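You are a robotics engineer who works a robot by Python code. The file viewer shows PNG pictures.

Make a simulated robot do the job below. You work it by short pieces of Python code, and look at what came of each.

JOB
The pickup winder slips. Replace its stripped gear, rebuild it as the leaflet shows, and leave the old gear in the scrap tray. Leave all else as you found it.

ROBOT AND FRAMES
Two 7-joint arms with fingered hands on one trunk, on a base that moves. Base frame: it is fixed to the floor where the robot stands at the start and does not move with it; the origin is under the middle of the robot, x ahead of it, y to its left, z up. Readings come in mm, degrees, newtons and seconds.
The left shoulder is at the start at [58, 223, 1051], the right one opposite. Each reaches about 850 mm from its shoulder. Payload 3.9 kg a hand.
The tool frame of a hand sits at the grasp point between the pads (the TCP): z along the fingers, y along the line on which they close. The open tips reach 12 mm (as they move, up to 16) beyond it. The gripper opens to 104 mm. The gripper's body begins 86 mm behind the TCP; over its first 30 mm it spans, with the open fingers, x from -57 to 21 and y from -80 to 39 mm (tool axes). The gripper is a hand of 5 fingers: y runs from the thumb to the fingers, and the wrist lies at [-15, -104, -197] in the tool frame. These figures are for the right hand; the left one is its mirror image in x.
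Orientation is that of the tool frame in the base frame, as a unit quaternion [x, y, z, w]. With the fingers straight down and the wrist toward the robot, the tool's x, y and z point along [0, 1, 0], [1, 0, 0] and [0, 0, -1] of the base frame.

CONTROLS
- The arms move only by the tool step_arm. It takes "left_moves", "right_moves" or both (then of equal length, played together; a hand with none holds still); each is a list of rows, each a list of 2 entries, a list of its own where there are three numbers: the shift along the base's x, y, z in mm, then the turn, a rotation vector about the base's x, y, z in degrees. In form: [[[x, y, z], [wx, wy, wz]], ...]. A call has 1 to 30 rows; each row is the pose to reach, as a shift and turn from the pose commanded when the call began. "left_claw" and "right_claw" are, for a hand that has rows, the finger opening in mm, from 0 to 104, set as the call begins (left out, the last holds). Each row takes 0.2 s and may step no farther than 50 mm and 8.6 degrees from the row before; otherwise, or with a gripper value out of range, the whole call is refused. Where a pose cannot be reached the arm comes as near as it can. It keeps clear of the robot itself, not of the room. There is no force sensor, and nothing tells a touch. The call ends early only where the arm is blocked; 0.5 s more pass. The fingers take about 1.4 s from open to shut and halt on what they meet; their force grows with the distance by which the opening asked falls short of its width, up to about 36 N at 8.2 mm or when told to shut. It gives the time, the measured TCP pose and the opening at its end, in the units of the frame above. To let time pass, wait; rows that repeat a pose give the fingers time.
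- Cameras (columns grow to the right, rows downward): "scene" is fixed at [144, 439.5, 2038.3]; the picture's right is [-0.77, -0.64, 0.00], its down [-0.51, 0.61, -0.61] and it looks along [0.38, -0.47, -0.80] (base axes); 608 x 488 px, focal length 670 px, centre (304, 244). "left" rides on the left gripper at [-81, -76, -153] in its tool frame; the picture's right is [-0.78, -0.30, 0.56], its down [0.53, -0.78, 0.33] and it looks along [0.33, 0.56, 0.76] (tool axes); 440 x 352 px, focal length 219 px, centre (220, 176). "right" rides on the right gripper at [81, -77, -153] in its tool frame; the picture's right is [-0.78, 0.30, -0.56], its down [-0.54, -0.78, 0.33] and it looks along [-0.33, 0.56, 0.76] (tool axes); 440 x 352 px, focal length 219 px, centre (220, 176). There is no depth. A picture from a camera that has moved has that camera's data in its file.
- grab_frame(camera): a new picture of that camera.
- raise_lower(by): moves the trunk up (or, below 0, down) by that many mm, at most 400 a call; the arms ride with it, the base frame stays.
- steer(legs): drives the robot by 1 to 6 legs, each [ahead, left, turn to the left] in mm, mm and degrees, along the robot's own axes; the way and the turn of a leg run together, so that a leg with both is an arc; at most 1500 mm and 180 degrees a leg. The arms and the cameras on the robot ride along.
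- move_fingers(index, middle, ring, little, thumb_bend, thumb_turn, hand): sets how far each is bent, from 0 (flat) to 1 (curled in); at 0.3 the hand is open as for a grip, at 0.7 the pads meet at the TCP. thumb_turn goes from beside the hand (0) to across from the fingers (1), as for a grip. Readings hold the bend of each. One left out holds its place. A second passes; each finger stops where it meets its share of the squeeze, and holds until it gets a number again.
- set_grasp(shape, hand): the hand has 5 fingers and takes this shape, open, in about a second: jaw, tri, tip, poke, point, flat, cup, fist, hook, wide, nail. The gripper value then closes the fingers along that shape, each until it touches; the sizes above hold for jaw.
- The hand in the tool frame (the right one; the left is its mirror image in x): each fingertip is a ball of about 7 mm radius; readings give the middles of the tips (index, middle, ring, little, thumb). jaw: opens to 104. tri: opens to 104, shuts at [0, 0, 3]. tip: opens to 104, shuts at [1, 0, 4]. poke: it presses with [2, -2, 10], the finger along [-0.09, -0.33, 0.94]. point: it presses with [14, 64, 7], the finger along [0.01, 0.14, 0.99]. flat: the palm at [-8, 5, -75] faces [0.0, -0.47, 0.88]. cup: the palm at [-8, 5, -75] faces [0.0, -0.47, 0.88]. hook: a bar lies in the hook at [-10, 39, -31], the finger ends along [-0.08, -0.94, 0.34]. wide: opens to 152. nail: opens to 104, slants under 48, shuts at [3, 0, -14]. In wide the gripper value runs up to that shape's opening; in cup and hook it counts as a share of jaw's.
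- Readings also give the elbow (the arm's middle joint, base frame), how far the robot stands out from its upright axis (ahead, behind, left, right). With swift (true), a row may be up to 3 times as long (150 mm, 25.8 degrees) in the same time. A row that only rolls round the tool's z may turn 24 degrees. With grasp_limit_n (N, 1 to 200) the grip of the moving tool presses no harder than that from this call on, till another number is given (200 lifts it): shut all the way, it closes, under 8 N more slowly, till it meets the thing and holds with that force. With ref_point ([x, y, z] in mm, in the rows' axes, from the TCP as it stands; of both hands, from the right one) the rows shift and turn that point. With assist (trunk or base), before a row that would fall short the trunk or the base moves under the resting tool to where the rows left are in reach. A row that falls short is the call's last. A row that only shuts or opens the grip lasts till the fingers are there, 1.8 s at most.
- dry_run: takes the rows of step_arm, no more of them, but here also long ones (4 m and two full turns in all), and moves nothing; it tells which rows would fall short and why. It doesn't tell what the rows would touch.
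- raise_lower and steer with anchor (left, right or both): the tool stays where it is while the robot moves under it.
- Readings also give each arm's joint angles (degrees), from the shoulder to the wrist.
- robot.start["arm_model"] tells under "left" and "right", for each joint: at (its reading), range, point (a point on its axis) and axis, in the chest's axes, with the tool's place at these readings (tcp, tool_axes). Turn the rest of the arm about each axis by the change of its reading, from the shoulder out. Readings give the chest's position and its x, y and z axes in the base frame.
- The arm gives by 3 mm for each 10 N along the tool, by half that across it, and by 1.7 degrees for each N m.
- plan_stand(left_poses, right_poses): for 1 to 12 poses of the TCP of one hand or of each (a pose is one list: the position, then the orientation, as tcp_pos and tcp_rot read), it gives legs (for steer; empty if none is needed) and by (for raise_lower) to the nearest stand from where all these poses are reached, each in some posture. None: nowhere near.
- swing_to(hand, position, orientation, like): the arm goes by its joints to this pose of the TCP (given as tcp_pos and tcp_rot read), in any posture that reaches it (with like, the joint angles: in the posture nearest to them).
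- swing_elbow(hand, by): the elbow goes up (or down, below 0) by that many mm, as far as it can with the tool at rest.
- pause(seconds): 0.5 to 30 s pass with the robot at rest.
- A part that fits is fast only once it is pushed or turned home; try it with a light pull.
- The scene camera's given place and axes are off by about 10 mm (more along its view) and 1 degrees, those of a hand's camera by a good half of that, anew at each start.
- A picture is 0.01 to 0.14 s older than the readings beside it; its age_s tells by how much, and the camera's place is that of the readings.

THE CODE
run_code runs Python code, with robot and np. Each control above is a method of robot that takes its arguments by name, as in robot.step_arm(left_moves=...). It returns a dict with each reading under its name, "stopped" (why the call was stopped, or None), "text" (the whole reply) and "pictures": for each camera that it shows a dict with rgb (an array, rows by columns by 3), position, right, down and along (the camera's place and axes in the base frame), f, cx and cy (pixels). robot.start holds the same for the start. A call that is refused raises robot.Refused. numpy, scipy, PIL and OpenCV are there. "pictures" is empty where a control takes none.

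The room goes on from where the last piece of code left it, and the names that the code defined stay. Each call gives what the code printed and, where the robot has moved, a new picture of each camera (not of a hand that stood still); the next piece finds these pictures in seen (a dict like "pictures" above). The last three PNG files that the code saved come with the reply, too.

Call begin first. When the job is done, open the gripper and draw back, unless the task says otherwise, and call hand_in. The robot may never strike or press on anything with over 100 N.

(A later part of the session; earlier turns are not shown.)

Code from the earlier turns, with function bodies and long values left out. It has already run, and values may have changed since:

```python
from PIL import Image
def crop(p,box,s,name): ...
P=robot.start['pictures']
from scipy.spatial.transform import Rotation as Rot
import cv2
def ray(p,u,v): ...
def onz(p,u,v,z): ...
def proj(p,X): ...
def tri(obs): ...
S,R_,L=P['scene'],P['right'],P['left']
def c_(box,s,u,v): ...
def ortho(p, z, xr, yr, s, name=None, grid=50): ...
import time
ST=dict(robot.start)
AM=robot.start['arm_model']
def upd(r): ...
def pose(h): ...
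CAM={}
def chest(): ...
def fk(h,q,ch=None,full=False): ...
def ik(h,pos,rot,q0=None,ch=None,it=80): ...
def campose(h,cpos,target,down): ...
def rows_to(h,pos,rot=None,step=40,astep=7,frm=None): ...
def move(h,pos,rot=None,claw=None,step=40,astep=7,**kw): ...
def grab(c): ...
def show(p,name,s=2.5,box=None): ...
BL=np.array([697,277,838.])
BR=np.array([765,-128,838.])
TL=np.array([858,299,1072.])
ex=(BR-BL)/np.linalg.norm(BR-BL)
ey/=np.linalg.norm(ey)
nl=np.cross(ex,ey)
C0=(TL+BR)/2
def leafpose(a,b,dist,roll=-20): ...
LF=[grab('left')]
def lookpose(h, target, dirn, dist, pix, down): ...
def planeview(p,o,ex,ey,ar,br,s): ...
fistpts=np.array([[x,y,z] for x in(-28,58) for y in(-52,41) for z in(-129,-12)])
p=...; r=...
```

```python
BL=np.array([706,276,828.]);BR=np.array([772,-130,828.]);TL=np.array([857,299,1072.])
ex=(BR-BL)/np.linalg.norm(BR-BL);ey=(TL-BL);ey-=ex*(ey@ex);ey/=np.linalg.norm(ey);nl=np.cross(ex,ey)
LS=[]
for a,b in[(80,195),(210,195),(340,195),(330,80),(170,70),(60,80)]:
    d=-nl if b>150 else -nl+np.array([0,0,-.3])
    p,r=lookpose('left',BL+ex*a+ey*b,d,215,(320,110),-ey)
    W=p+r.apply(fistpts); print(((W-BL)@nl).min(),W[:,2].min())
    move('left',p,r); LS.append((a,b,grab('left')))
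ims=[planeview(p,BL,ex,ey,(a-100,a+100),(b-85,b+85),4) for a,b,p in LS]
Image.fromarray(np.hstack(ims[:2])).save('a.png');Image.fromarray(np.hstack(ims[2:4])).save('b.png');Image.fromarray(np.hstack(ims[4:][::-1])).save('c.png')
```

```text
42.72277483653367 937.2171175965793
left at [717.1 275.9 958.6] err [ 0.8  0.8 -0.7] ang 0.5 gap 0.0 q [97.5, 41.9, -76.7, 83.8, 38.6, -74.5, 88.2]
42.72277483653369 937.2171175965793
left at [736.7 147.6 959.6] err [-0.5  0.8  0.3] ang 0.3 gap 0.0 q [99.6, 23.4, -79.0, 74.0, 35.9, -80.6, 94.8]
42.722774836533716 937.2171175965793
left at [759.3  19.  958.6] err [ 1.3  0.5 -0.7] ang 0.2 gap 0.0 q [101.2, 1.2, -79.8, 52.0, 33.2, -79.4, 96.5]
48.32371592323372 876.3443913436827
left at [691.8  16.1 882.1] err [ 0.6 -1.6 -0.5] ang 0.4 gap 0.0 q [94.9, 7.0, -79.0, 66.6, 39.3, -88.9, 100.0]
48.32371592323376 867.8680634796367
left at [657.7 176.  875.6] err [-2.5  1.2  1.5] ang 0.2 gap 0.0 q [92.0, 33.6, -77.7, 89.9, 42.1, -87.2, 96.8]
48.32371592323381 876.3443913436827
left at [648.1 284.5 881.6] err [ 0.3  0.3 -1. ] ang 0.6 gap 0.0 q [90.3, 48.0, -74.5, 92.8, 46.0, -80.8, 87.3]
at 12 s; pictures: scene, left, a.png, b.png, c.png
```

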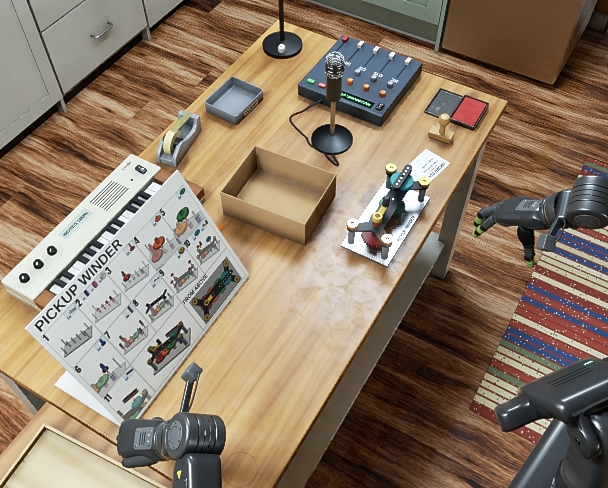

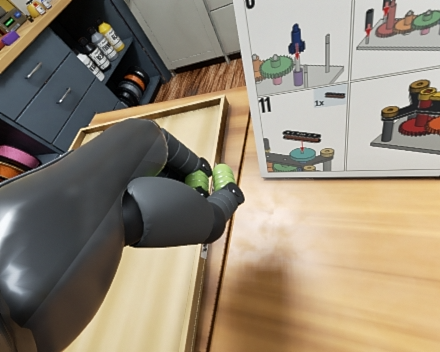

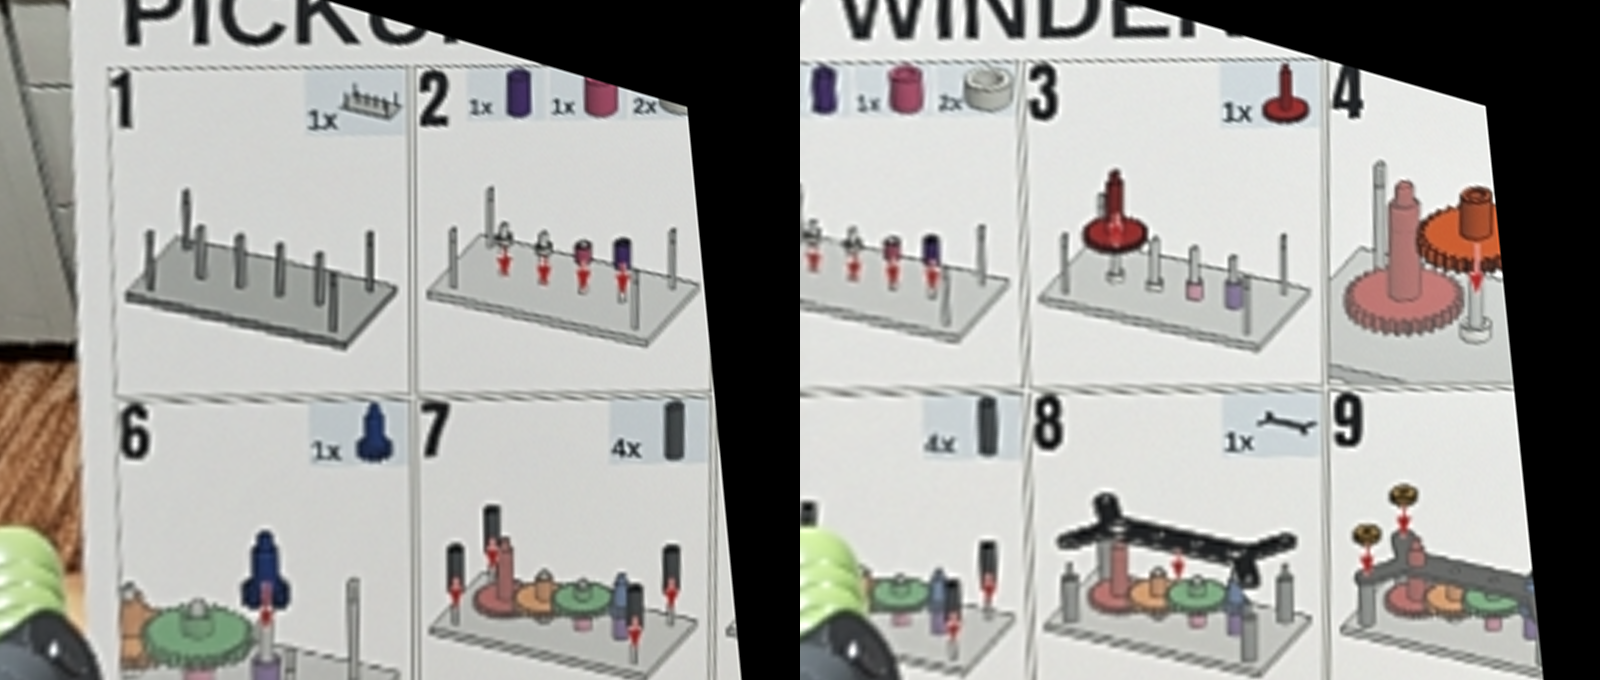

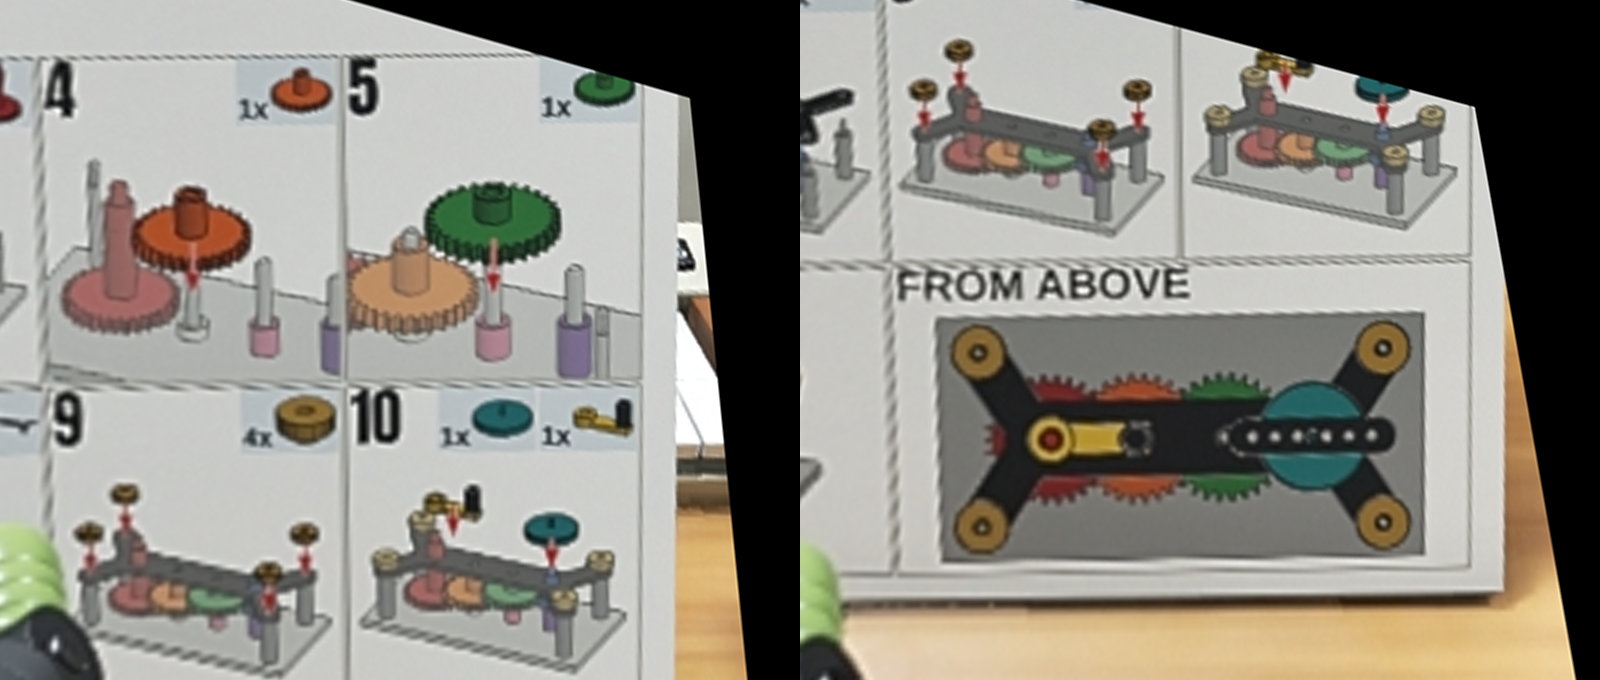

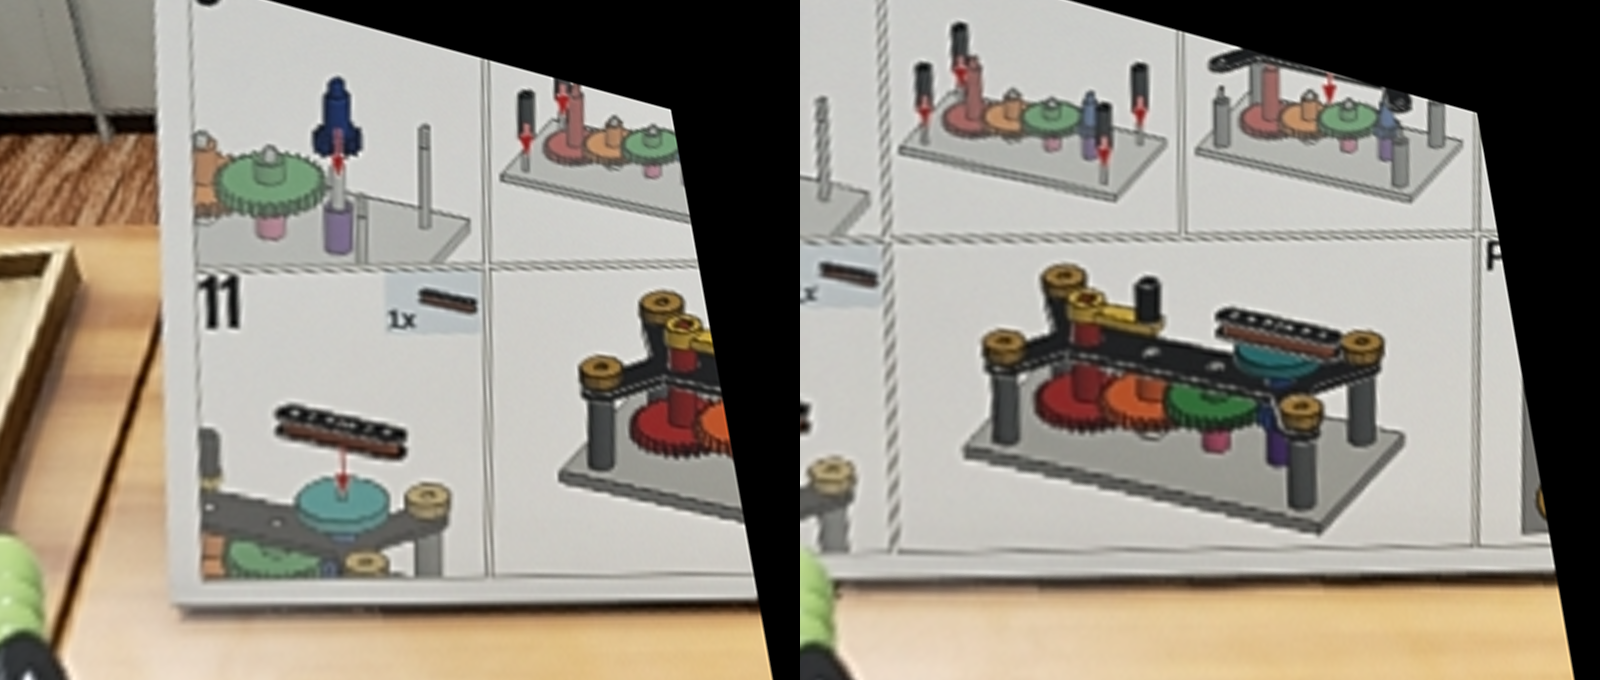

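```python
p,r=pose('left'); move('left',p+[-80,-40,120],r)
DOWN=Rot.from_quat([0.70711,0.70711,0,0])
def Rz(a): return Rot.from_euler('z',a,degrees=True)
move('left',[400,120,1020],Rz(-20)*DOWN)
show(grab('left'),'a.png',2.5)
upd(robot.set_grasp(shape='fist',hand='right'))
p,r=lookpose('right',[400,-250,0],[0.1,0.1,-1],1150,(150,130),[-1,-0.5,0]);print(p,r.as_matrix()[:,2],ik('right',p,r))
```

```text
left at [ 567.5  244.7 1002.2] err [-0.6  0.2  0.6] ang 0.2 gap 0.0 q [103.7, 49.1, -69.8, 107.8, 57.2, -101.1, 92.4]
left at [ 400.6  120.  1018.5] err [ 0.6  0.  -1.5] ang 0.3 gap 0.0 q [109.1, 46.6, -61.9, 129.8, 84.1, -95.8, 62.1]
[ 266.9 -428.8  961.9] [-0.5  0.1 -0.9] (array([ 51.7, 117.1, -31.4, 120.1, 116.3, -83.9,  20.4]), np.float64(5.684341886080802e-14), np.float64(2.0527938072737855e-14), np.float64(23.920208490821437))
at 17 s; pictures: scene, right, left, a.png
```

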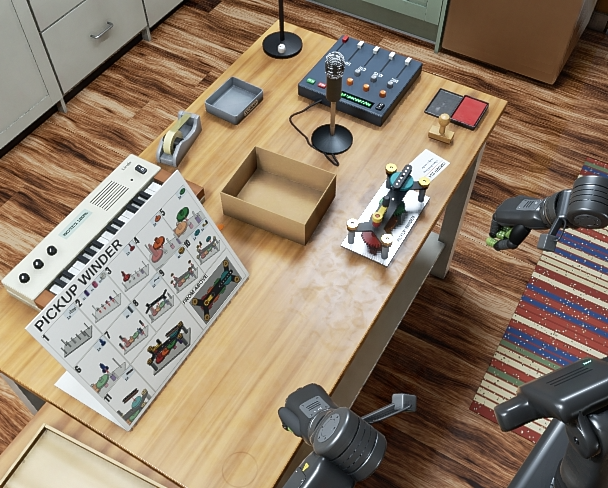

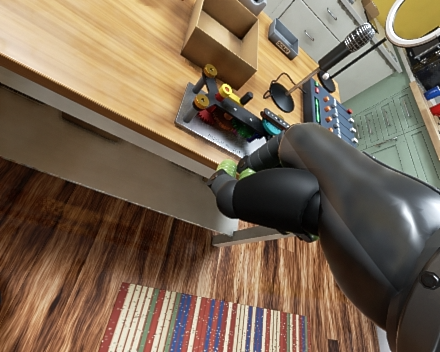

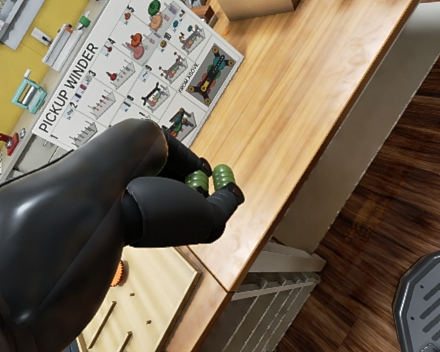

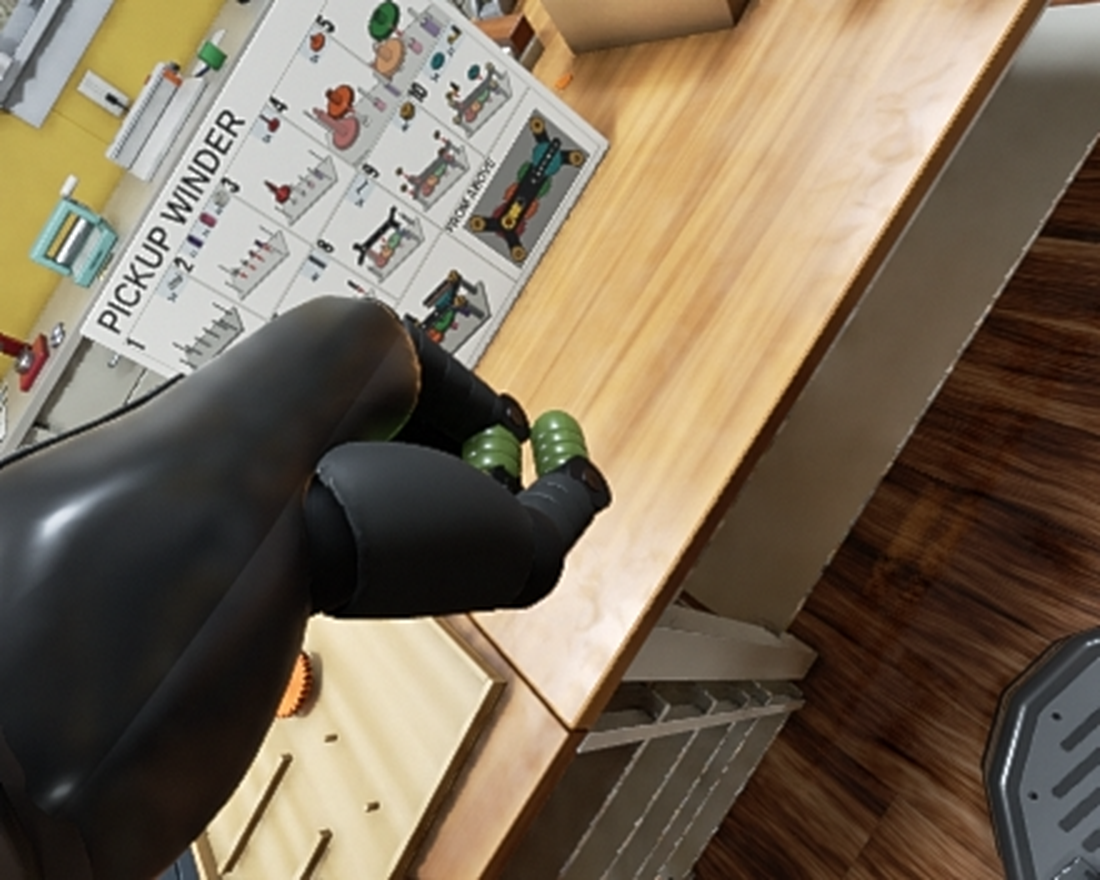

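```python
pic=seen['left']
print(onz(pic,292/2.5,685/2.5,845))
print('base edge',[onz(pic,u/2.5,v/2.5,250) for u,v in[(985,790),(1010,690),(1060,640)]])
for dn in([-1,0,0],[-1,-1,0],[-1,1,0],[0,1,0]):
    p,r=lookpose('left',[580,500,840],[0.3,0.1,-1],420,(300,110),dn);print(dn,p,r.as_matrix()[:,2],ik('left',p,r))
```

```text
[624.8 452.3 845. ]
base edge [array([205.7, 140.7, 250. ]), array([253.8,  29.9, 250. ]), array([254.9, -53.5, 250. ])]
[-1, 0, 0] [ 427.4  541.1 1072.6] [-0.3 -0.2 -0.9] (array([ 134.4,   72.3,  -89. ,   75.3,   80.3, -113.2,   30.1]), np.float64(3.410605131648481e-13), np.float64(2.6325818664314866e-14), np.float64(1.7862735343125706))
[-1, -1, 0] [ 407.3  462.4 1058.7] [ 0.  -0.5 -0.9] (array([ 135.8,   79.3,  -89.1,   95.2,   91.7, -115. ,   93. ]), np.float64(6.782239257706278), np.float64(1.7621213914339129), np.float64(0.0))
[-1, 1, 0] [ 494.   577.6 1096.2] [-0.3  0.3 -0.9] (array([ 131.9,   58.4,  -88.7,   53.4,   76.1, -104.9,  -23.2]), np.float64(3.2155493553843715e-13), np.float64(2.4615917649686934e-14), np.float64(10.101557552511707))
[0, 1, 0] [ 564.3  555.9 1115.1] [-0.   0.6 -0.8] (array([ 128.8,   47.3,  -85.4,   42.6,   76.1, -100.3,  -65.2]), np.float64(2.5421149729252077e-13), np.float64(3.318338039218484e-14), np.float64(14.723423953613164))
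at 17 s; pictures: none, as the robot has not moved
```

```python
p,r=lookpose('left',[600,520,840],[0.5,0.1,-1],380,(300,110),[-1,0.4,0]);print(p,ik('left',p,r))
move('left',p,r)
T1=grab('left');show(T1,'a.png',3)
```

```text
[ 457.6  593.1 1024.7] (array([113.9,  77.7, -71.3,  76.4,  75. , -97.3,   2.9]), np.float64(2.8421709430404007e-13), np.float64(3.082043054778866e-14), np.float64(17.709331364151524))
left at [ 457.1  591.6 1026.7] err [-0.5 -1.5  2. ] ang 0.3 gap 0.0 q [101.0, 76.5, -55.2, 76.8, 71.3, -100.0, 2.0]
at 21 s; pictures: scene, left, a.png
```

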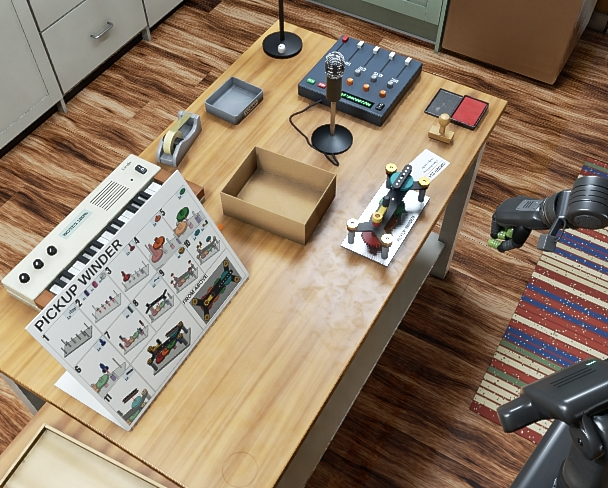

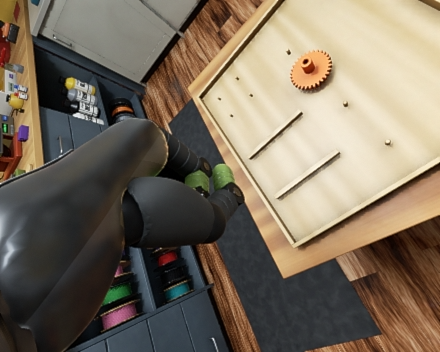

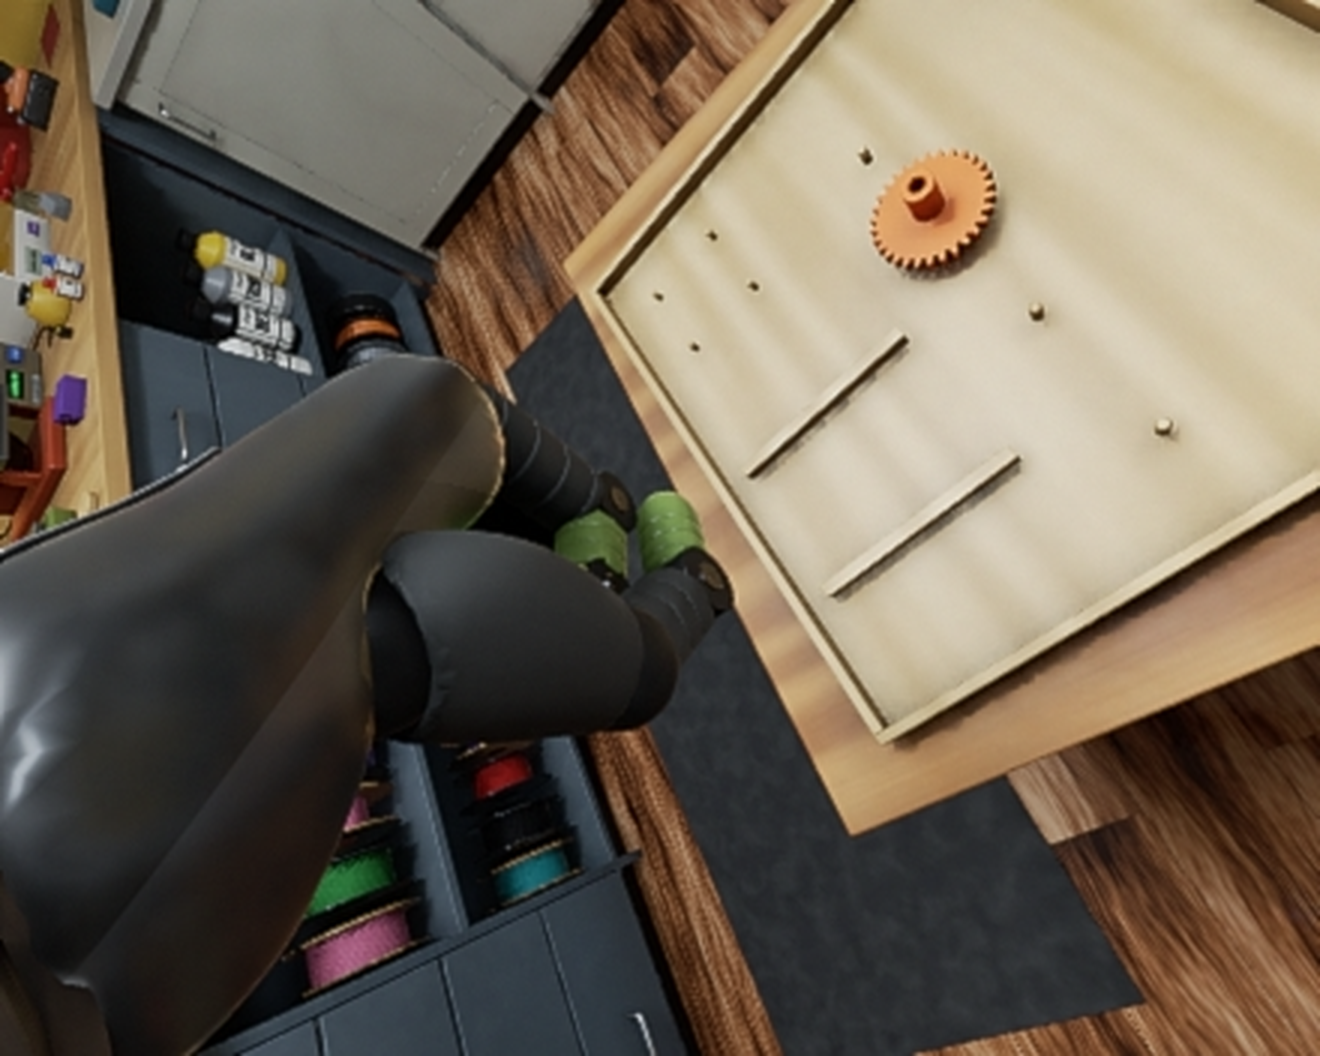

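```python
p,r=lookpose('left',[620,450,840],[0.6,-0.3,-1],270,(310,110),[-1,0.3,0]);print(p,ik('left',p,r))
move('left',p,r)
T2=grab('left');show(T2,'a.png',3)
move('left',[380,200,1050],Rz(-10)*DOWN)
r=upd(robot.raise_lower(by=120));print(r['text'])
```

```text
[518.2 560.2 882.8] (array([ 80.6,  75.3, -57.7,  66.5,  92.8, -74.9,   6.9]), np.float64(4.547473508864641e-13), np.float64(2.441335485599202e-14), np.float64(40.13364273822221))
left at [517.5 560.1 881. ] err [-0.7 -0.1 -1.8] ang 0.4 gap 0.0 q [82.8, 75.6, -60.8, 65.9, 94.0, -74.4, 6.6]
left at [ 382.   199.9 1052.3] err [ 2.  -0.1  2.3] ang 0.3 gap 0.0 q [110.7, 58.3, -55.2, 131.1, 90.6, -102.7, 60.9]
time_s: 27.6
left_tcp_pos: [381.1, 199.9, 1169.7]
left_tcp_rot: [0.766, 0.643, 0.001, -0.002]
left_finger_gap: 0.0
left_shape: fist
left_bend: [1.0, 1.0, 1.0, 1.0, 0.85, 0.84]
left_fingertips: [[-5.4, -5.1, -57.8], [9.9, -6.7, -57.5], [25.1, -10.2, -63.1], [36.9, -9.7, -67.5], [-20.5, 16.3, -19.7]]
left_joint angles: [90.2, 51.7, -44.7, 126.0, 81.2, -108.3, 55.5]
left_elbow: [235.8, 469.7, 1186.7]
right_tcp_pos: [364.1, -400.7, 1119.7]
right_tcp_rot: [0.708, 0.706, 0.001, -0.002]
right_finger_gap: 0.0
right_shape: fist
right_bend: [1.0, 1.0, 1.0, 1.0, 0.86, 0.85]
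right_fingertips: [[4.2, -5.2, -58.0], [-9.2, -6.6, -58.1], [-24.9, -10.3, -63.1], [-36.4, -10.9, -67.6], [20.2, 17.5, -19.2]]
right_joint angles: [36.8, 104.5, -14.5, 122.9, 93.7, -68.3, 30.8]
right_elbow: [-6.4, -539.8, 1253.1]
trunk travel left (down, up): [-295.0, 96.0]
robot x, y, heading: [3.4, -1.3, 0.1]
stands out: [428.0, 371.0, 547.0, 616.0]
chest position: [-18.8, -0.7, 1179.8]
chest axes: [[0.9994, 0.0, -0.0352], [0.0, 1.0, 0.0008], [0.0352, -0.0008, 0.9994]]
at 28 s; pictures: scene, right, left, a.png
```

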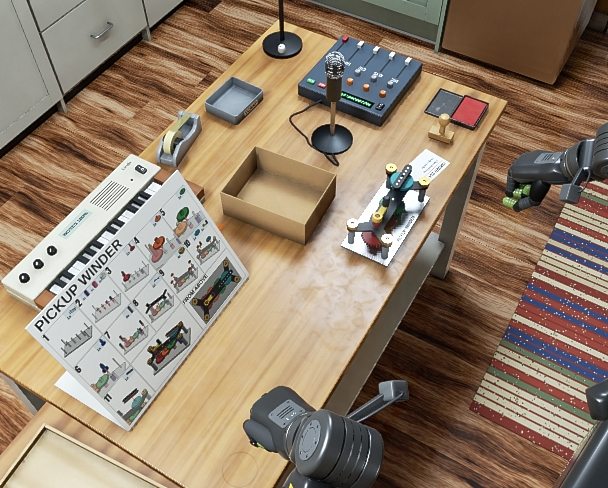

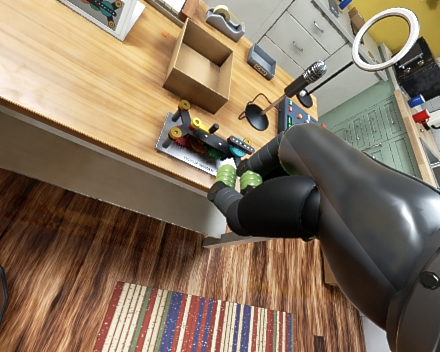

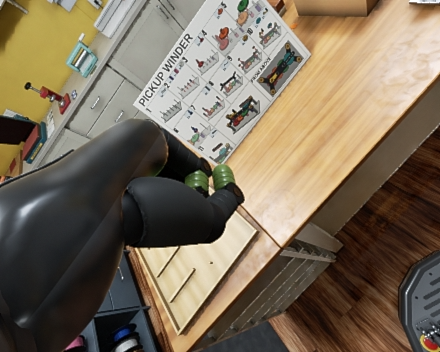

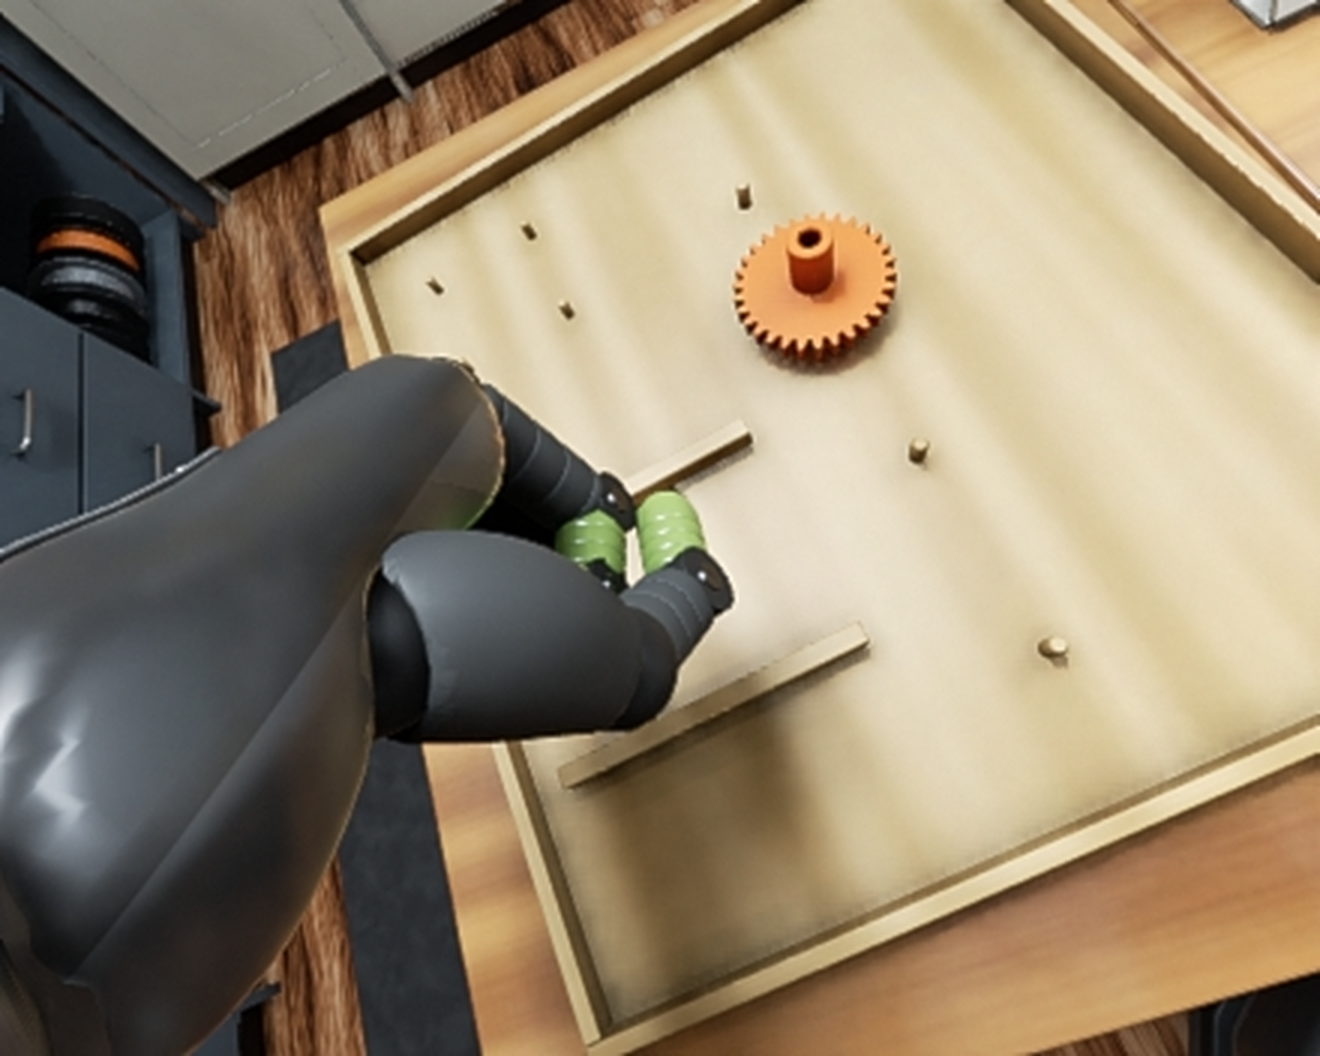

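```python
print('hub',tri([(T1,917/3,185/3),(T2,809/3,238/3)]))
print('peg',tri([(T1,1163/3,427/3),(T2,1055/3,646/3)]))
print('tray corner',tri([(T1,884/3,742/3),(T2,589/3,1052/3)]))
print('top corner',tri([(T1,566/3,263/3),(T2,321/3,208/3)]))
def yawrange(h,pos,ch,base=DOWN):
    out=[]
    q0,e,a,m=ik(h,np.array(pos,float),base,q0=[70,50,-50,90,60,-70,50],ch=ch)
    if e>1 or a>0.5: return None
    for s in(-1,1):
        q=q0;last=0
        for yw in range(15,200,15):
            q,e,a,m=ik(h,np.array(pos,float),Rz(s*yw)*base,q0=q,ch=ch,it=35)
            if e>1 or a>0.5 or m<3: break
            last=s*yw
        out.append(last)
    return out
ch0=(np.array([16,0,1055.6]),np.array(robot.start['chest axes']).T); ch1=(np.array([-22,0,1180.]),chest()[1])
for ch in(ch0,ch1):
    for x in(400,480,560):
        print(x,[(y,yawrange('right',[x,y,910],ch)) for y in(100,0,-100,-200,-300)])
```

```text
hub (array([671.6, 480. , 838.8]), [array([-1.6, -0.5]), array([1.7, 1.4])])
peg (array([505.1, 437.5, 805.3]), [array([-0.2,  0.7]), array([ 0.4, -0.8])])
tray corner (array([407.4, 611.3, 826.6]), [array([-3.1,  0.1]), array([4.8, 0.3])])
top corner (array([787.3, 706.3, 841.2]), [array([-0.5,  1.3]), array([ 1.2, -1.5])])
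400 [(100, [-60, 180]), (0, [-90, 195]), (-100, [-90, 195]), (-200, [-90, 180]), (-300, [-105, 150])]
480 [(100, [-60, 150]), (0, [-105, 165]), (-100, [-105, 165]), (-200, [-105, 150]), (-300, [-120, 135])]
560 [(100, [-45, 120]), (0, [-75, 135]), (-100, [-105, 135]), (-200, [-120, 135]), (-300, [-120, 120])]
400 [(100, [-60, 195]), (0, [-75, 195]), (-100, [-75, 195]), (-200, [-90, 195]), (-300, [-105, 195])]
480 [(100, [-60, 135]), (0, [-105, 165]), (-100, [-105, 180]), (-200, [-105, 180]), (-300, [-120, 165])]
560 [(100, [-45, 105]), (0, [-90, 120]), (-100, [-105, 120]), (-200, [-120, 135]), (-300, [-135, 105])]
at 28 s; pictures: none, as the robot has not moved
```

```python
rng=np.random.default_rng(1)
def handpts(h):
    s=1 if h=='right' else -1
    pts=[[s*x,y,z] for x in(-58,28) for y in(-60,45) for z in(-129,-10)]+[[s*100,-77,-153],[s*81,-100,-150],[-15*s,-150,-197],[-15*s,-104,-150]]
    return np.array(pts,float)
def calposes(h,n):
    out=[];q=ST[h+'_joint angles']
    while len(out)<n:
        a=rng.uniform(150,300) if h=='left' else rng.uniform(200,330);b=rng.uniform(100,190)
        d=-nl+ex*rng.uniform(-.6,.6)+ey*rng.uniform(-.7,.15)
        roll=rng.uniform(-75,45)*(1 if h=='left' else -1)
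        dn=Rot.from_rotvec(nl*np.radians(roll)).apply(-ey)
        pix=(rng.uniform(240,300),rng.uniform(110,150)); 
        if h=='right': pix=(440-pix[0],pix[1])
        p,r=lookpose(h,BL+ex*a+ey*b,d,rng.uniform(260,340),pix,dn)
        W=p+r.apply(handpts(h))
        if ((W-BL)@nl).min()<70 or W[:,2].min()<930: continue
        qq,e,an,m=ik(h,p,r,it=50)
        if e>1 or m<15: continue
        out.append((p,r,roll))
    out.sort(key=lambda t:t[2]); return out
CALV={'left':[p for a,b,p in LS]+[LF[0]],'right':[]}
for p,r,_ in calposes('left',16):
    move('left',p,r); CALV['left'].append(grab('left'))
move('left',[330,380,1120],Rz(0)*DOWN)
```

```text
left at [ 696.4  242.2 1017.1] err [ 0.8 -1.5  1.8] ang 0.2 gap 0.0 q [78.3, 33.2, -62.1, 69.9, 47.0, -63.6, 16.0]
left at [ 672.2   86.5 1063.7] err [ 0.9  1.9 -0.9] ang 0.4 gap 0.0 q [89.8, -0.8, -72.8, 49.8, 24.5, -95.6, 47.1]
left at [683.  125.9 991.3] err [-1.   0.4  0.6] ang 0.2 gap 0.0 q [83.8, 4.0, -71.1, 48.3, 26.4, -89.9, 54.5]
left at [ 707.6   60.9 1020.8] err [ 1.1 -1.4 -0.1] ang 0.2 gap 0.0 q [82.1, 1.6, -77.1, 56.8, 9.8, -84.7, 70.9]
left at [662.1 156.8 973.3] err [-2.2  0.4 -0.2] ang 0.3 gap 0.0 q [77.1, 13.3, -64.5, 62.7, 24.4, -94.9, 72.6]
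left at [ 665.1  132.1 1034.7] err [-1.   0.5  2.2] ang 0.6 gap 0.0 q [70.0, 28.8, -51.8, 83.6, 37.7, -70.4, 65.9]
left at [707.3  55.4 996.4] err [ 2.   1.4 -1.3] ang 0.5 gap 0.0 q [72.8, 9.1, -63.4, 67.4, 10.5, -77.0, 85.9]
left at [ 698.8  166.6 1037. ] err [ 0.6 -2.3  0.1] ang 0.2 gap 0.0 q [74.6, 23.2, -41.2, 58.5, 54.5, -73.7, 52.2]
left at [664.9 118.4 993.2] err [-1.2  2.3 -0.9] ang 0.2 gap 0.0 q [63.8, 21.5, -56.4, 87.1, 9.7, -82.4, 96.8]
left at [ 694.3   55.4 1061.5] err [ 0.7 -2.4 -0.9] ang 0.3 gap 0.0 q [87.2, 0.3, -46.0, 39.2, 35.8, -88.7, 71.2]
left at [ 650.   220.9 1015.5] err [-1.3  0.3  0.5] ang 0.4 gap 0.0 q [62.8, 29.7, -25.4, 65.3, 62.8, -79.4, 47.8]
left at [ 664.1   45.9 1035.4] err [0.3 0.4 0.4] ang 0.2 gap 0.0 q [77.3, 0.7, -49.9, 60.4, 18.7, -101.7, 104.9]
left at [ 688.8   46.  1058.4] err [ 0.5 -0.1 -0.9] ang 0.4 gap 0.0 q [75.6, 6.0, -39.7, 61.7, 30.7, -89.3, 98.0]
left at [665.1 208.6 989.7] err [-1.5  1.3  1.6] ang 0.3 gap 0.0 q [57.2, 28.5, -24.7, 69.7, 56.7, -72.4, 62.4]
left at [651.   36.2 979.7] err [ 1.2 -1.1  0.5] ang 0.4 gap 0.0 q [59.2, -0.6, -47.7, 75.4, -7.1, -99.3, 128.1]
left at [712.6 -31.2 985.1] err [ 1.2  1.2 -1.4] ang 0.3 gap 0.0 q [73.5, -3.7, -47.0, 47.3, 27.9, -76.0, 126.0]
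left at [ 328.6  380.1 1121.1] err [-1.4  0.1  1.1] ang 0.2 gap 0.0 q [60.6, 101.4, -31.6, 130.4, 92.1, -76.2, 35.0]
at 60 s; pictures: scene, left
```

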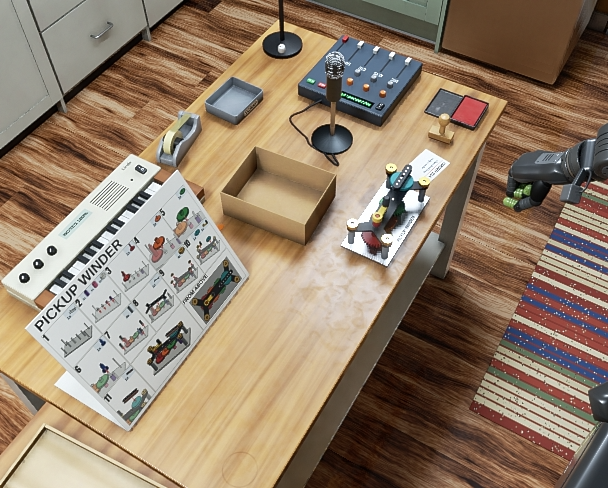

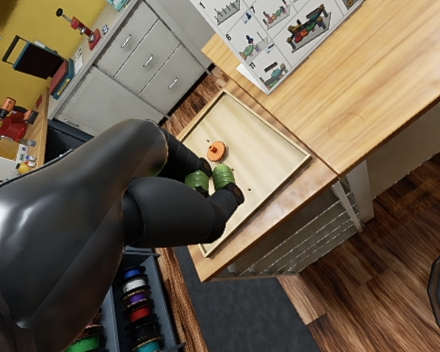

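```python
for p,r,_ in calposes('right',18):
    move('right',p,r); CALV['right'].append(grab('right'))
move('right',[400,-300,1100],DOWN)
def sheet(ps,n,name,s=0.6):
    ims=[cv2.resize(p['rgb'] if isinstance(p,dict) else p,None,fx=s,fy=s,interpolation=cv2.INTER_AREA if s<1 else cv2.INTER_CUBIC) for p in ps]
    while len(ims)%n: ims.append(ims[0]*0)
    Image.fromarray(np.vstack([np.hstack(ims[i:i+n]) for i in range(0,len(ims),n)])).save(name)
sheet(CALV['left'],6,'a.png',.5);sheet(CALV['right'],6,'b.png',.5)
```

```text
right at [ 725.4 -162.7  986.5] err [ 0.6  1.1 -0.8] ang 0.2 gap 0.0 q [58.9, 21.1, -25.8, 54.9, 68.2, -47.4, 17.9]
right at [ 734.9 -183.   983.1] err [ 0.7 -1.2  1.2] ang 0.2 gap 0.0 q [63.9, 21.0, -28.1, 48.3, 70.8, -49.4, -6.0]
right at [ 745.6 -159.5  990.6] err [-0.6 -0.3  0.1] ang 0.3 gap 0.0 q [62.3, 18.6, -26.5, 49.1, 71.4, -43.6, -7.7]
right at [ 715.9 -165.7  966.8] err [-0.3  0.5 -0.1] ang 0.3 gap 0.0 q [59.2, 22.9, -31.1, 59.3, 62.5, -48.2, 2.4]
right at [ 708.2 -140.9  974.8] err [-1.  -0.4  0.8] ang 0.2 gap 0.0 q [56.2, 23.6, -33.2, 67.0, 57.6, -43.2, 9.6]
right at [ 725.4 -140.1  977. ] err [ 2.3  0.3 -0.1] ang 0.4 gap 0.0 q [61.8, 20.3, -32.1, 53.6, 71.9, -45.9, -7.9]
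right at [ 740.5 -197.8  978.9] err [-0.  -0.   0.4] ang 0.4 gap 0.0 q [61.3, 23.9, -30.7, 53.1, 71.9, -42.5, -18.4]
right at [ 722.9 -180.8  971.6] err [-0.1  0.  -0.5] ang 0.3 gap 0.0 q [55.0, 26.3, -33.6, 67.2, 55.9, -37.1, -1.5]
right at [ 719.5 -119.8  974. ] err [-0.8 -2.1  0.9] ang 0.4 gap 0.0 q [55.9, 21.2, -34.5, 64.5, 62.3, -35.6, -7.5]
right at [ 721.3 -154.8  983.6] err [ 1.2  2.1 -1.1] ang 0.5 gap 0.0 q [64.7, 21.4, -32.6, 49.2, 81.4, -50.6, -28.2]
right at [ 737.9 -198.8  963.5] err [-1.7  0.1 -0.4] ang 0.4 gap 0.0 q [61.2, 24.1, -32.5, 51.8, 75.3, -41.8, -26.2]
right at [ 710.6 -110.5  973.8] err [ 1.9 -0.7  0.7] ang 0.5 gap 0.0 q [55.1, 22.8, -38.7, 71.6, 49.8, -35.0, -0.9]
right at [ 703.1 -149.1  952.7] err [-0.4  1.1  0.5] ang 0.3 gap 0.0 q [60.9, 25.3, -41.2, 63.3, 65.0, -46.5, -13.5]
right at [ 747.5 -160.6  998.2] err [-0.4 -0.1 -0.1] ang 0.4 gap 0.0 q [68.6, 19.1, -33.2, 42.5, 83.4, -47.4, -42.9]
right at [ 705.1 -136.   970.8] err [-1.3  0.4  0.6] ang 0.6 gap 0.0 q [52.9, 26.3, -39.2, 76.0, 43.5, -34.0, 0.6]
right at [ 732.1 -143.6  959.5] err [-0.1 -1.1 -1.3] ang 0.4 gap 0.0 q [63.7, 22.7, -42.5, 52.1, 82.9, -38.1, -36.7]
right at [ 756.7 -131.7  980.5] err [ 2.1 -0.1 -0.1] ang 0.3 gap 0.0 q [71.7, 14.8, -37.6, 33.9, 93.0, -48.2, -76.7]
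right at [ 734.2 -114.4  961.8] err [-0.6  0.4 -1.7] ang 0.3 gap 0.0 q [69.1, 16.7, -41.9, 42.6, 88.1, -48.9, -70.0]
right at [ 400.2 -298.5 1102.4] err [0.2 1.5 2.4] ang 0.3 gap 0.0 q [68.8, 69.3, -36.2, 127.9, 72.8, -97.0, 48.1]
at 83 s; pictures: scene, right, a.png, b.png
```

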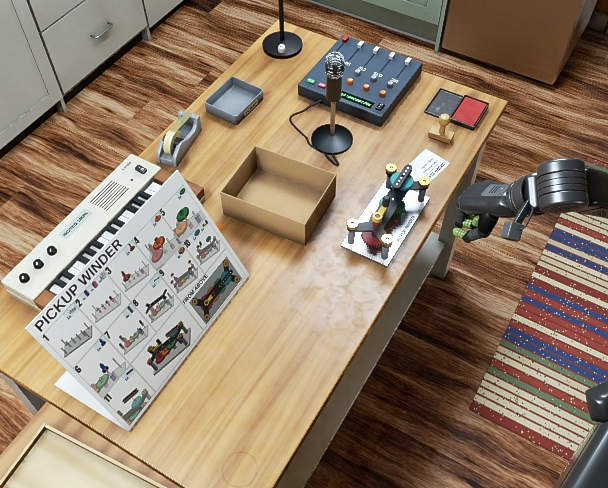

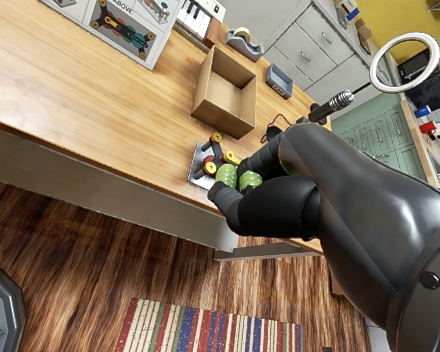

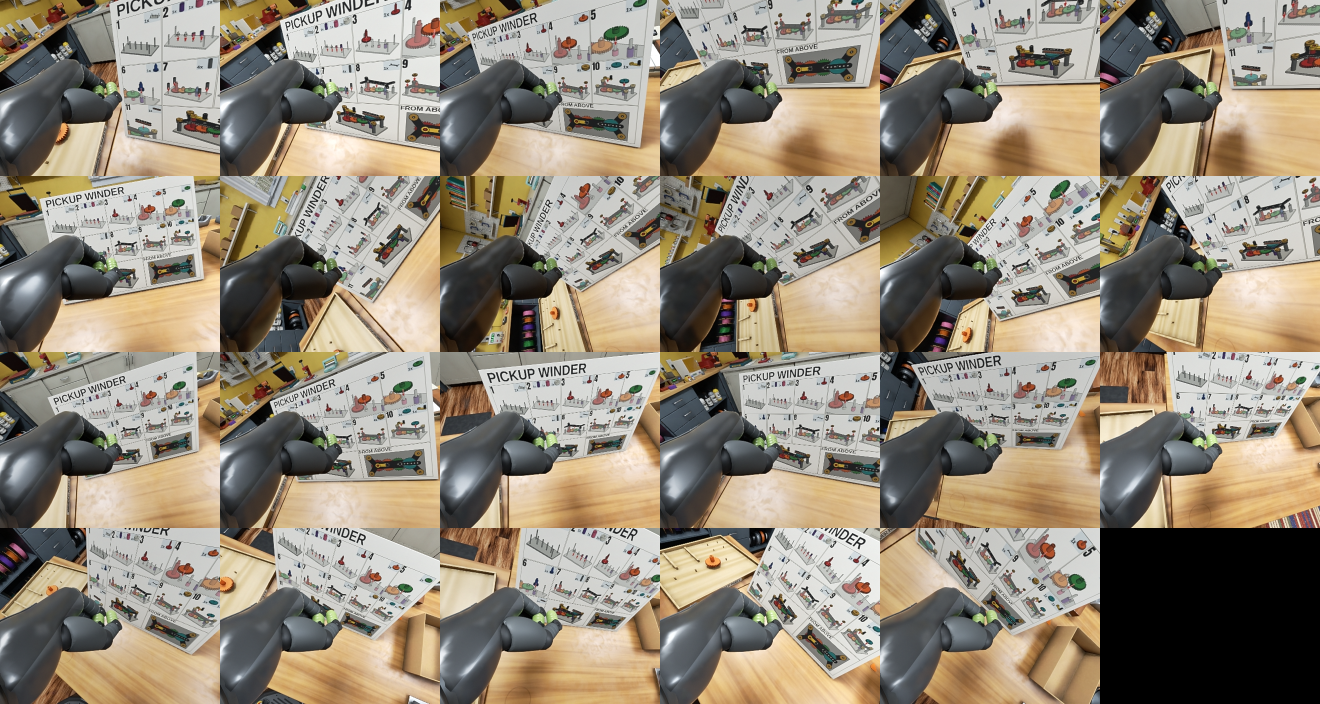

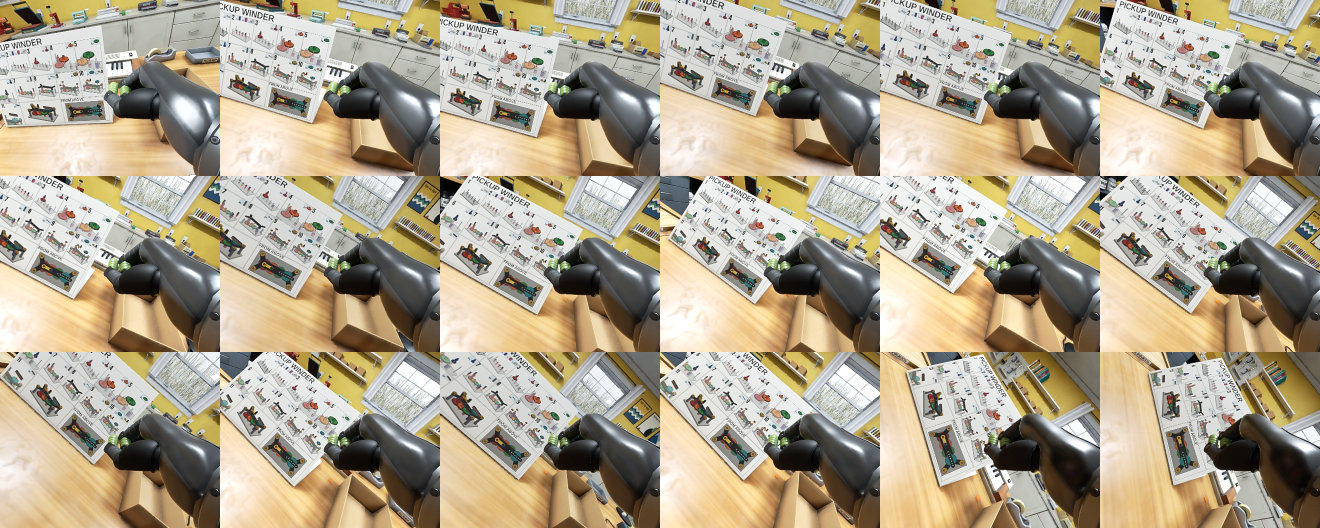

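```python
from scipy.optimize import least_squares
from scipy.sparse import lil_matrix
HM={}
m=np.full((352,440),255,np.uint8)
cv2.fillPoly(m,[np.array([(0,170),(75,140),(125,110),(165,114),(205,150),(240,160),(252,205),(228,250),(130,255),(85,352),(0,352)])],0)
HM['left']=m;HM['right']=m[:,::-1].copy()
sc=1.5;AR=(-10,425);BRg=(-5,300)
def rect(p,h):
    g=planeview(p,BL,ex,ey,AR,BRg,sc); mk=planeview({**p,'rgb':HM[h]},BL,ex,ey,AR,BRg,sc)
    return cv2.cvtColor(g,cv2.COLOR_RGB2GRAY),cv2.erode((mk>250).astype(np.uint8)*255,np.ones((9,9)))
views=[(h,p) for h in CALV for p in CALV[h]]
RC=[rect(p,h) for h,p in views]
sift=cv2.SIFT_create(contrastThreshold=0.02)
F=[sift.detectAndCompute(g,mk) for g,mk in RC]
def homog(i,j):
    (k1,d1),(k2,d2)=F[i],F[j]
    ms=cv2.BFMatcher().knnMatch(d1,d2,k=2)
    a=[];b=[]
    for m1,m2 in ms:
        if m1.distance<.8*m2.distance and np.linalg.norm(np.subtract(k1[m1.queryIdx].pt,k2[m1.trainIdx].pt))<45: a.append(k1[m1.queryIdx].pt);b.append(k2[m1.trainIdx].pt)
    if len(a)<12: return None,0
    H,inl=cv2.findHomography(np.array(a),np.array(b),cv2.RANSAC,2.0); return H,int(inl.sum())
ref=23
sz=RC[0][0].shape[::-1]
AL=[]
for i in range(len(views)):
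    H,n=(np.eye(3),999) if i==ref else homog(i,ref)
    AL.append((H,n))
print([n for H,n in AL])
def norm(g):
    g=g.astype(np.float32);g=cv2.GaussianBlur(g,(0,0),1.0);m=cv2.GaussianBlur(g,(0,0),12);s=np.sqrt(cv2.GaussianBlur((g-m)**2,(0,0),12))+8
    return np.clip(128+50*(g-m)/s,0,255).astype(np.uint8)
WA={i:(norm(cv2.warpPerspective(RC[i][0],H,sz,flags=cv2.INTER_CUBIC)),cv2.warpPerspective(RC[i][1],H,sz)>250) for i,(H,n) in enumerate(AL) if n>=20}
mos=(sum(g*mk.astype(float) for g,mk in WA.values())/np.maximum(1,sum(mk.astype(float) for g,mk in WA.values()))).astype(np.uint8)
Image.fromarray(mos).save('a.png')
```

```text
[54, 228, 260, 210, 102, 0, 345, 265, 437, 268, 385, 193, 397, 345, 104, 327, 356, 0, 406, 257, 0, 446, 150, 999, 622, 550, 580, 595, 644, 514, 448, 551, 637, 530, 538, 530, 628, 548, 596, 511, 439]
at 83 s; pictures: a.png
```

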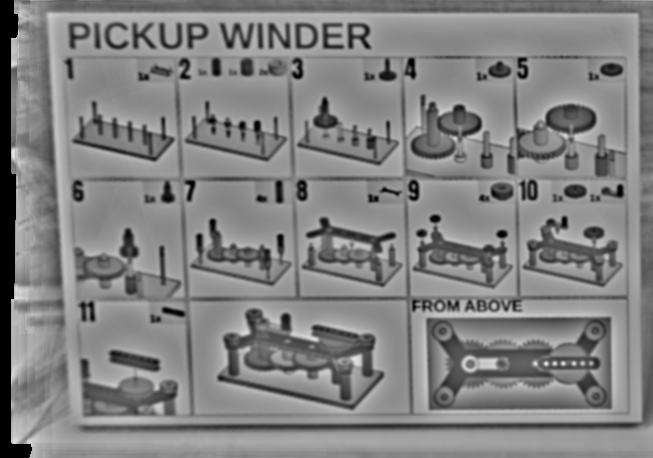

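```python
mk=np.zeros_like(mos);cv2.fillPoly(mk,[np.array([(66,22),(622,22),(612,410),(90,410)])],255)
pts=cv2.goodFeaturesToTrack(mos,140,0.03,16,mask=mk,blockSize=9)
OBS=[]
for i,(g,mk) in WA.items():
    q,st,er=cv2.calcOpticalFlowPyrLK(mos,g,pts,None,winSize=(21,21),maxLevel=1)
    mke=cv2.erode(mk.astype(np.uint8),np.ones((21,21)))
    for j in range(len(pts)):
        x,y=q[j,0]
        if st[j] and np.linalg.norm(q[j]-pts[j])<2.5 and mke[int(y),int(x)] and er[j]<14:
            w=np.linalg.inv(AL[i][0])@[x,y,1];w=w[:2]/w[2]
            uv=proj(views[i][1],BL+ex*(AR[0]+w[0]/sc)+ey*(BRg[1]-w[1]/sc))
            OBS.append((i,j,*uv))
OBS=np.array(OBS);print(len(OBS))
vi=OBS[:,0].astype(int);pj=OBS[:,1].astype(int)
VP=np.array([p['position'] for h,p in views]);VR=Rot.from_matrix([np.stack([p['right'],p['down'],p['along']],1) for h,p in views]);VH=np.array([h=='right' for h,p in views]).astype(int)
ab0=np.c_[AR[0]+pts[:,0,0]/sc,BRg[1]-pts[:,0,1]/sc];nv=len(views);npt=len(pts)
def unpack(x):
    return x[:12].reshape(2,6),x[12:15],x[15:17],x[17:17+6*nv].reshape(nv,6),x[17+6*nv:].reshape(npt,2)
def res(x,sp=1.0,sa=.2,sf=1e-3):
    mt,pl,df,dv,ab=unpack(x)
    X=BL+ab[:,:1]*ex+ab[:,1:]*ey+nl*(pl[0]+pl[1]*(ab[:,:1]-200)/200+pl[2]*(ab[:,1:]-150)/200)
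    # per view noise about the TCP (approx 190mm ahead)
    Rn=Rot.from_rotvec(dv[:,3:],degrees=True)
    Rv=VR*Rn*Rot.from_rotvec(mt[VH,3:],degrees=True); Pv=VP+VR.apply(mt[VH,:3]+dv[:,:3])
    Y=Rv[vi].inv().apply(X[pj]-Pv[vi]); f=218.8+df[VH[vi]]
    r=np.c_[220+f*Y[:,0]/Y[:,2],176+f*Y[:,1]/Y[:,2]]-OBS[:,2:]
    return np.r_[r.ravel()/0.25,(dv/[sp,sp,sp,sa,sa,sa]).ravel(),(mt/[6,6,6,.6,.6,.6]).ravel(),df/sf,(ab-ab0).ravel()/100]
x0=np.r_[np.zeros(17+6*nv),ab0.ravel()]
t=time.time()
sol=least_squares(res,x0,loss='soft_l1',f_scale=2,x_scale='jac',max_nfev=15)
print(time.time()-t)
mt,pl,df,dv,ab=unpack(sol.x)
np.set_printoptions(precision=2)
print(mt,pl,df,'rms px',res(sol.x)[:2*len(OBS)].std()*.25);print(dv[VH==0].std(0),dv[VH==1].std(0))
cov=np.linalg.inv(sol.jac.T@sol.jac);print(np.sqrt(np.diag(cov))[:15])
```

```text
3604
16.429025411605835
[[ 0.34 -0.03 -0.2   0.01  0.04  0.07]
 [ 0.09  0.03  0.08 -0.    0.01 -0.01]] [0.06 0.39 0.1 ] [-0. -0.] rms px 1.6316299978098932
[4.38 5.8  2.69 0.99 0.73 0.42] [1.56 1.24 0.77 0.3  0.43 0.1 ]
[1.09 1.05 1.87 0.15 0.17 0.18 1.13 0.92 2.14 0.15 0.16 0.18 1.83 0.49 0.54]
at 83 s; pictures: none, as the robot has not moved
```

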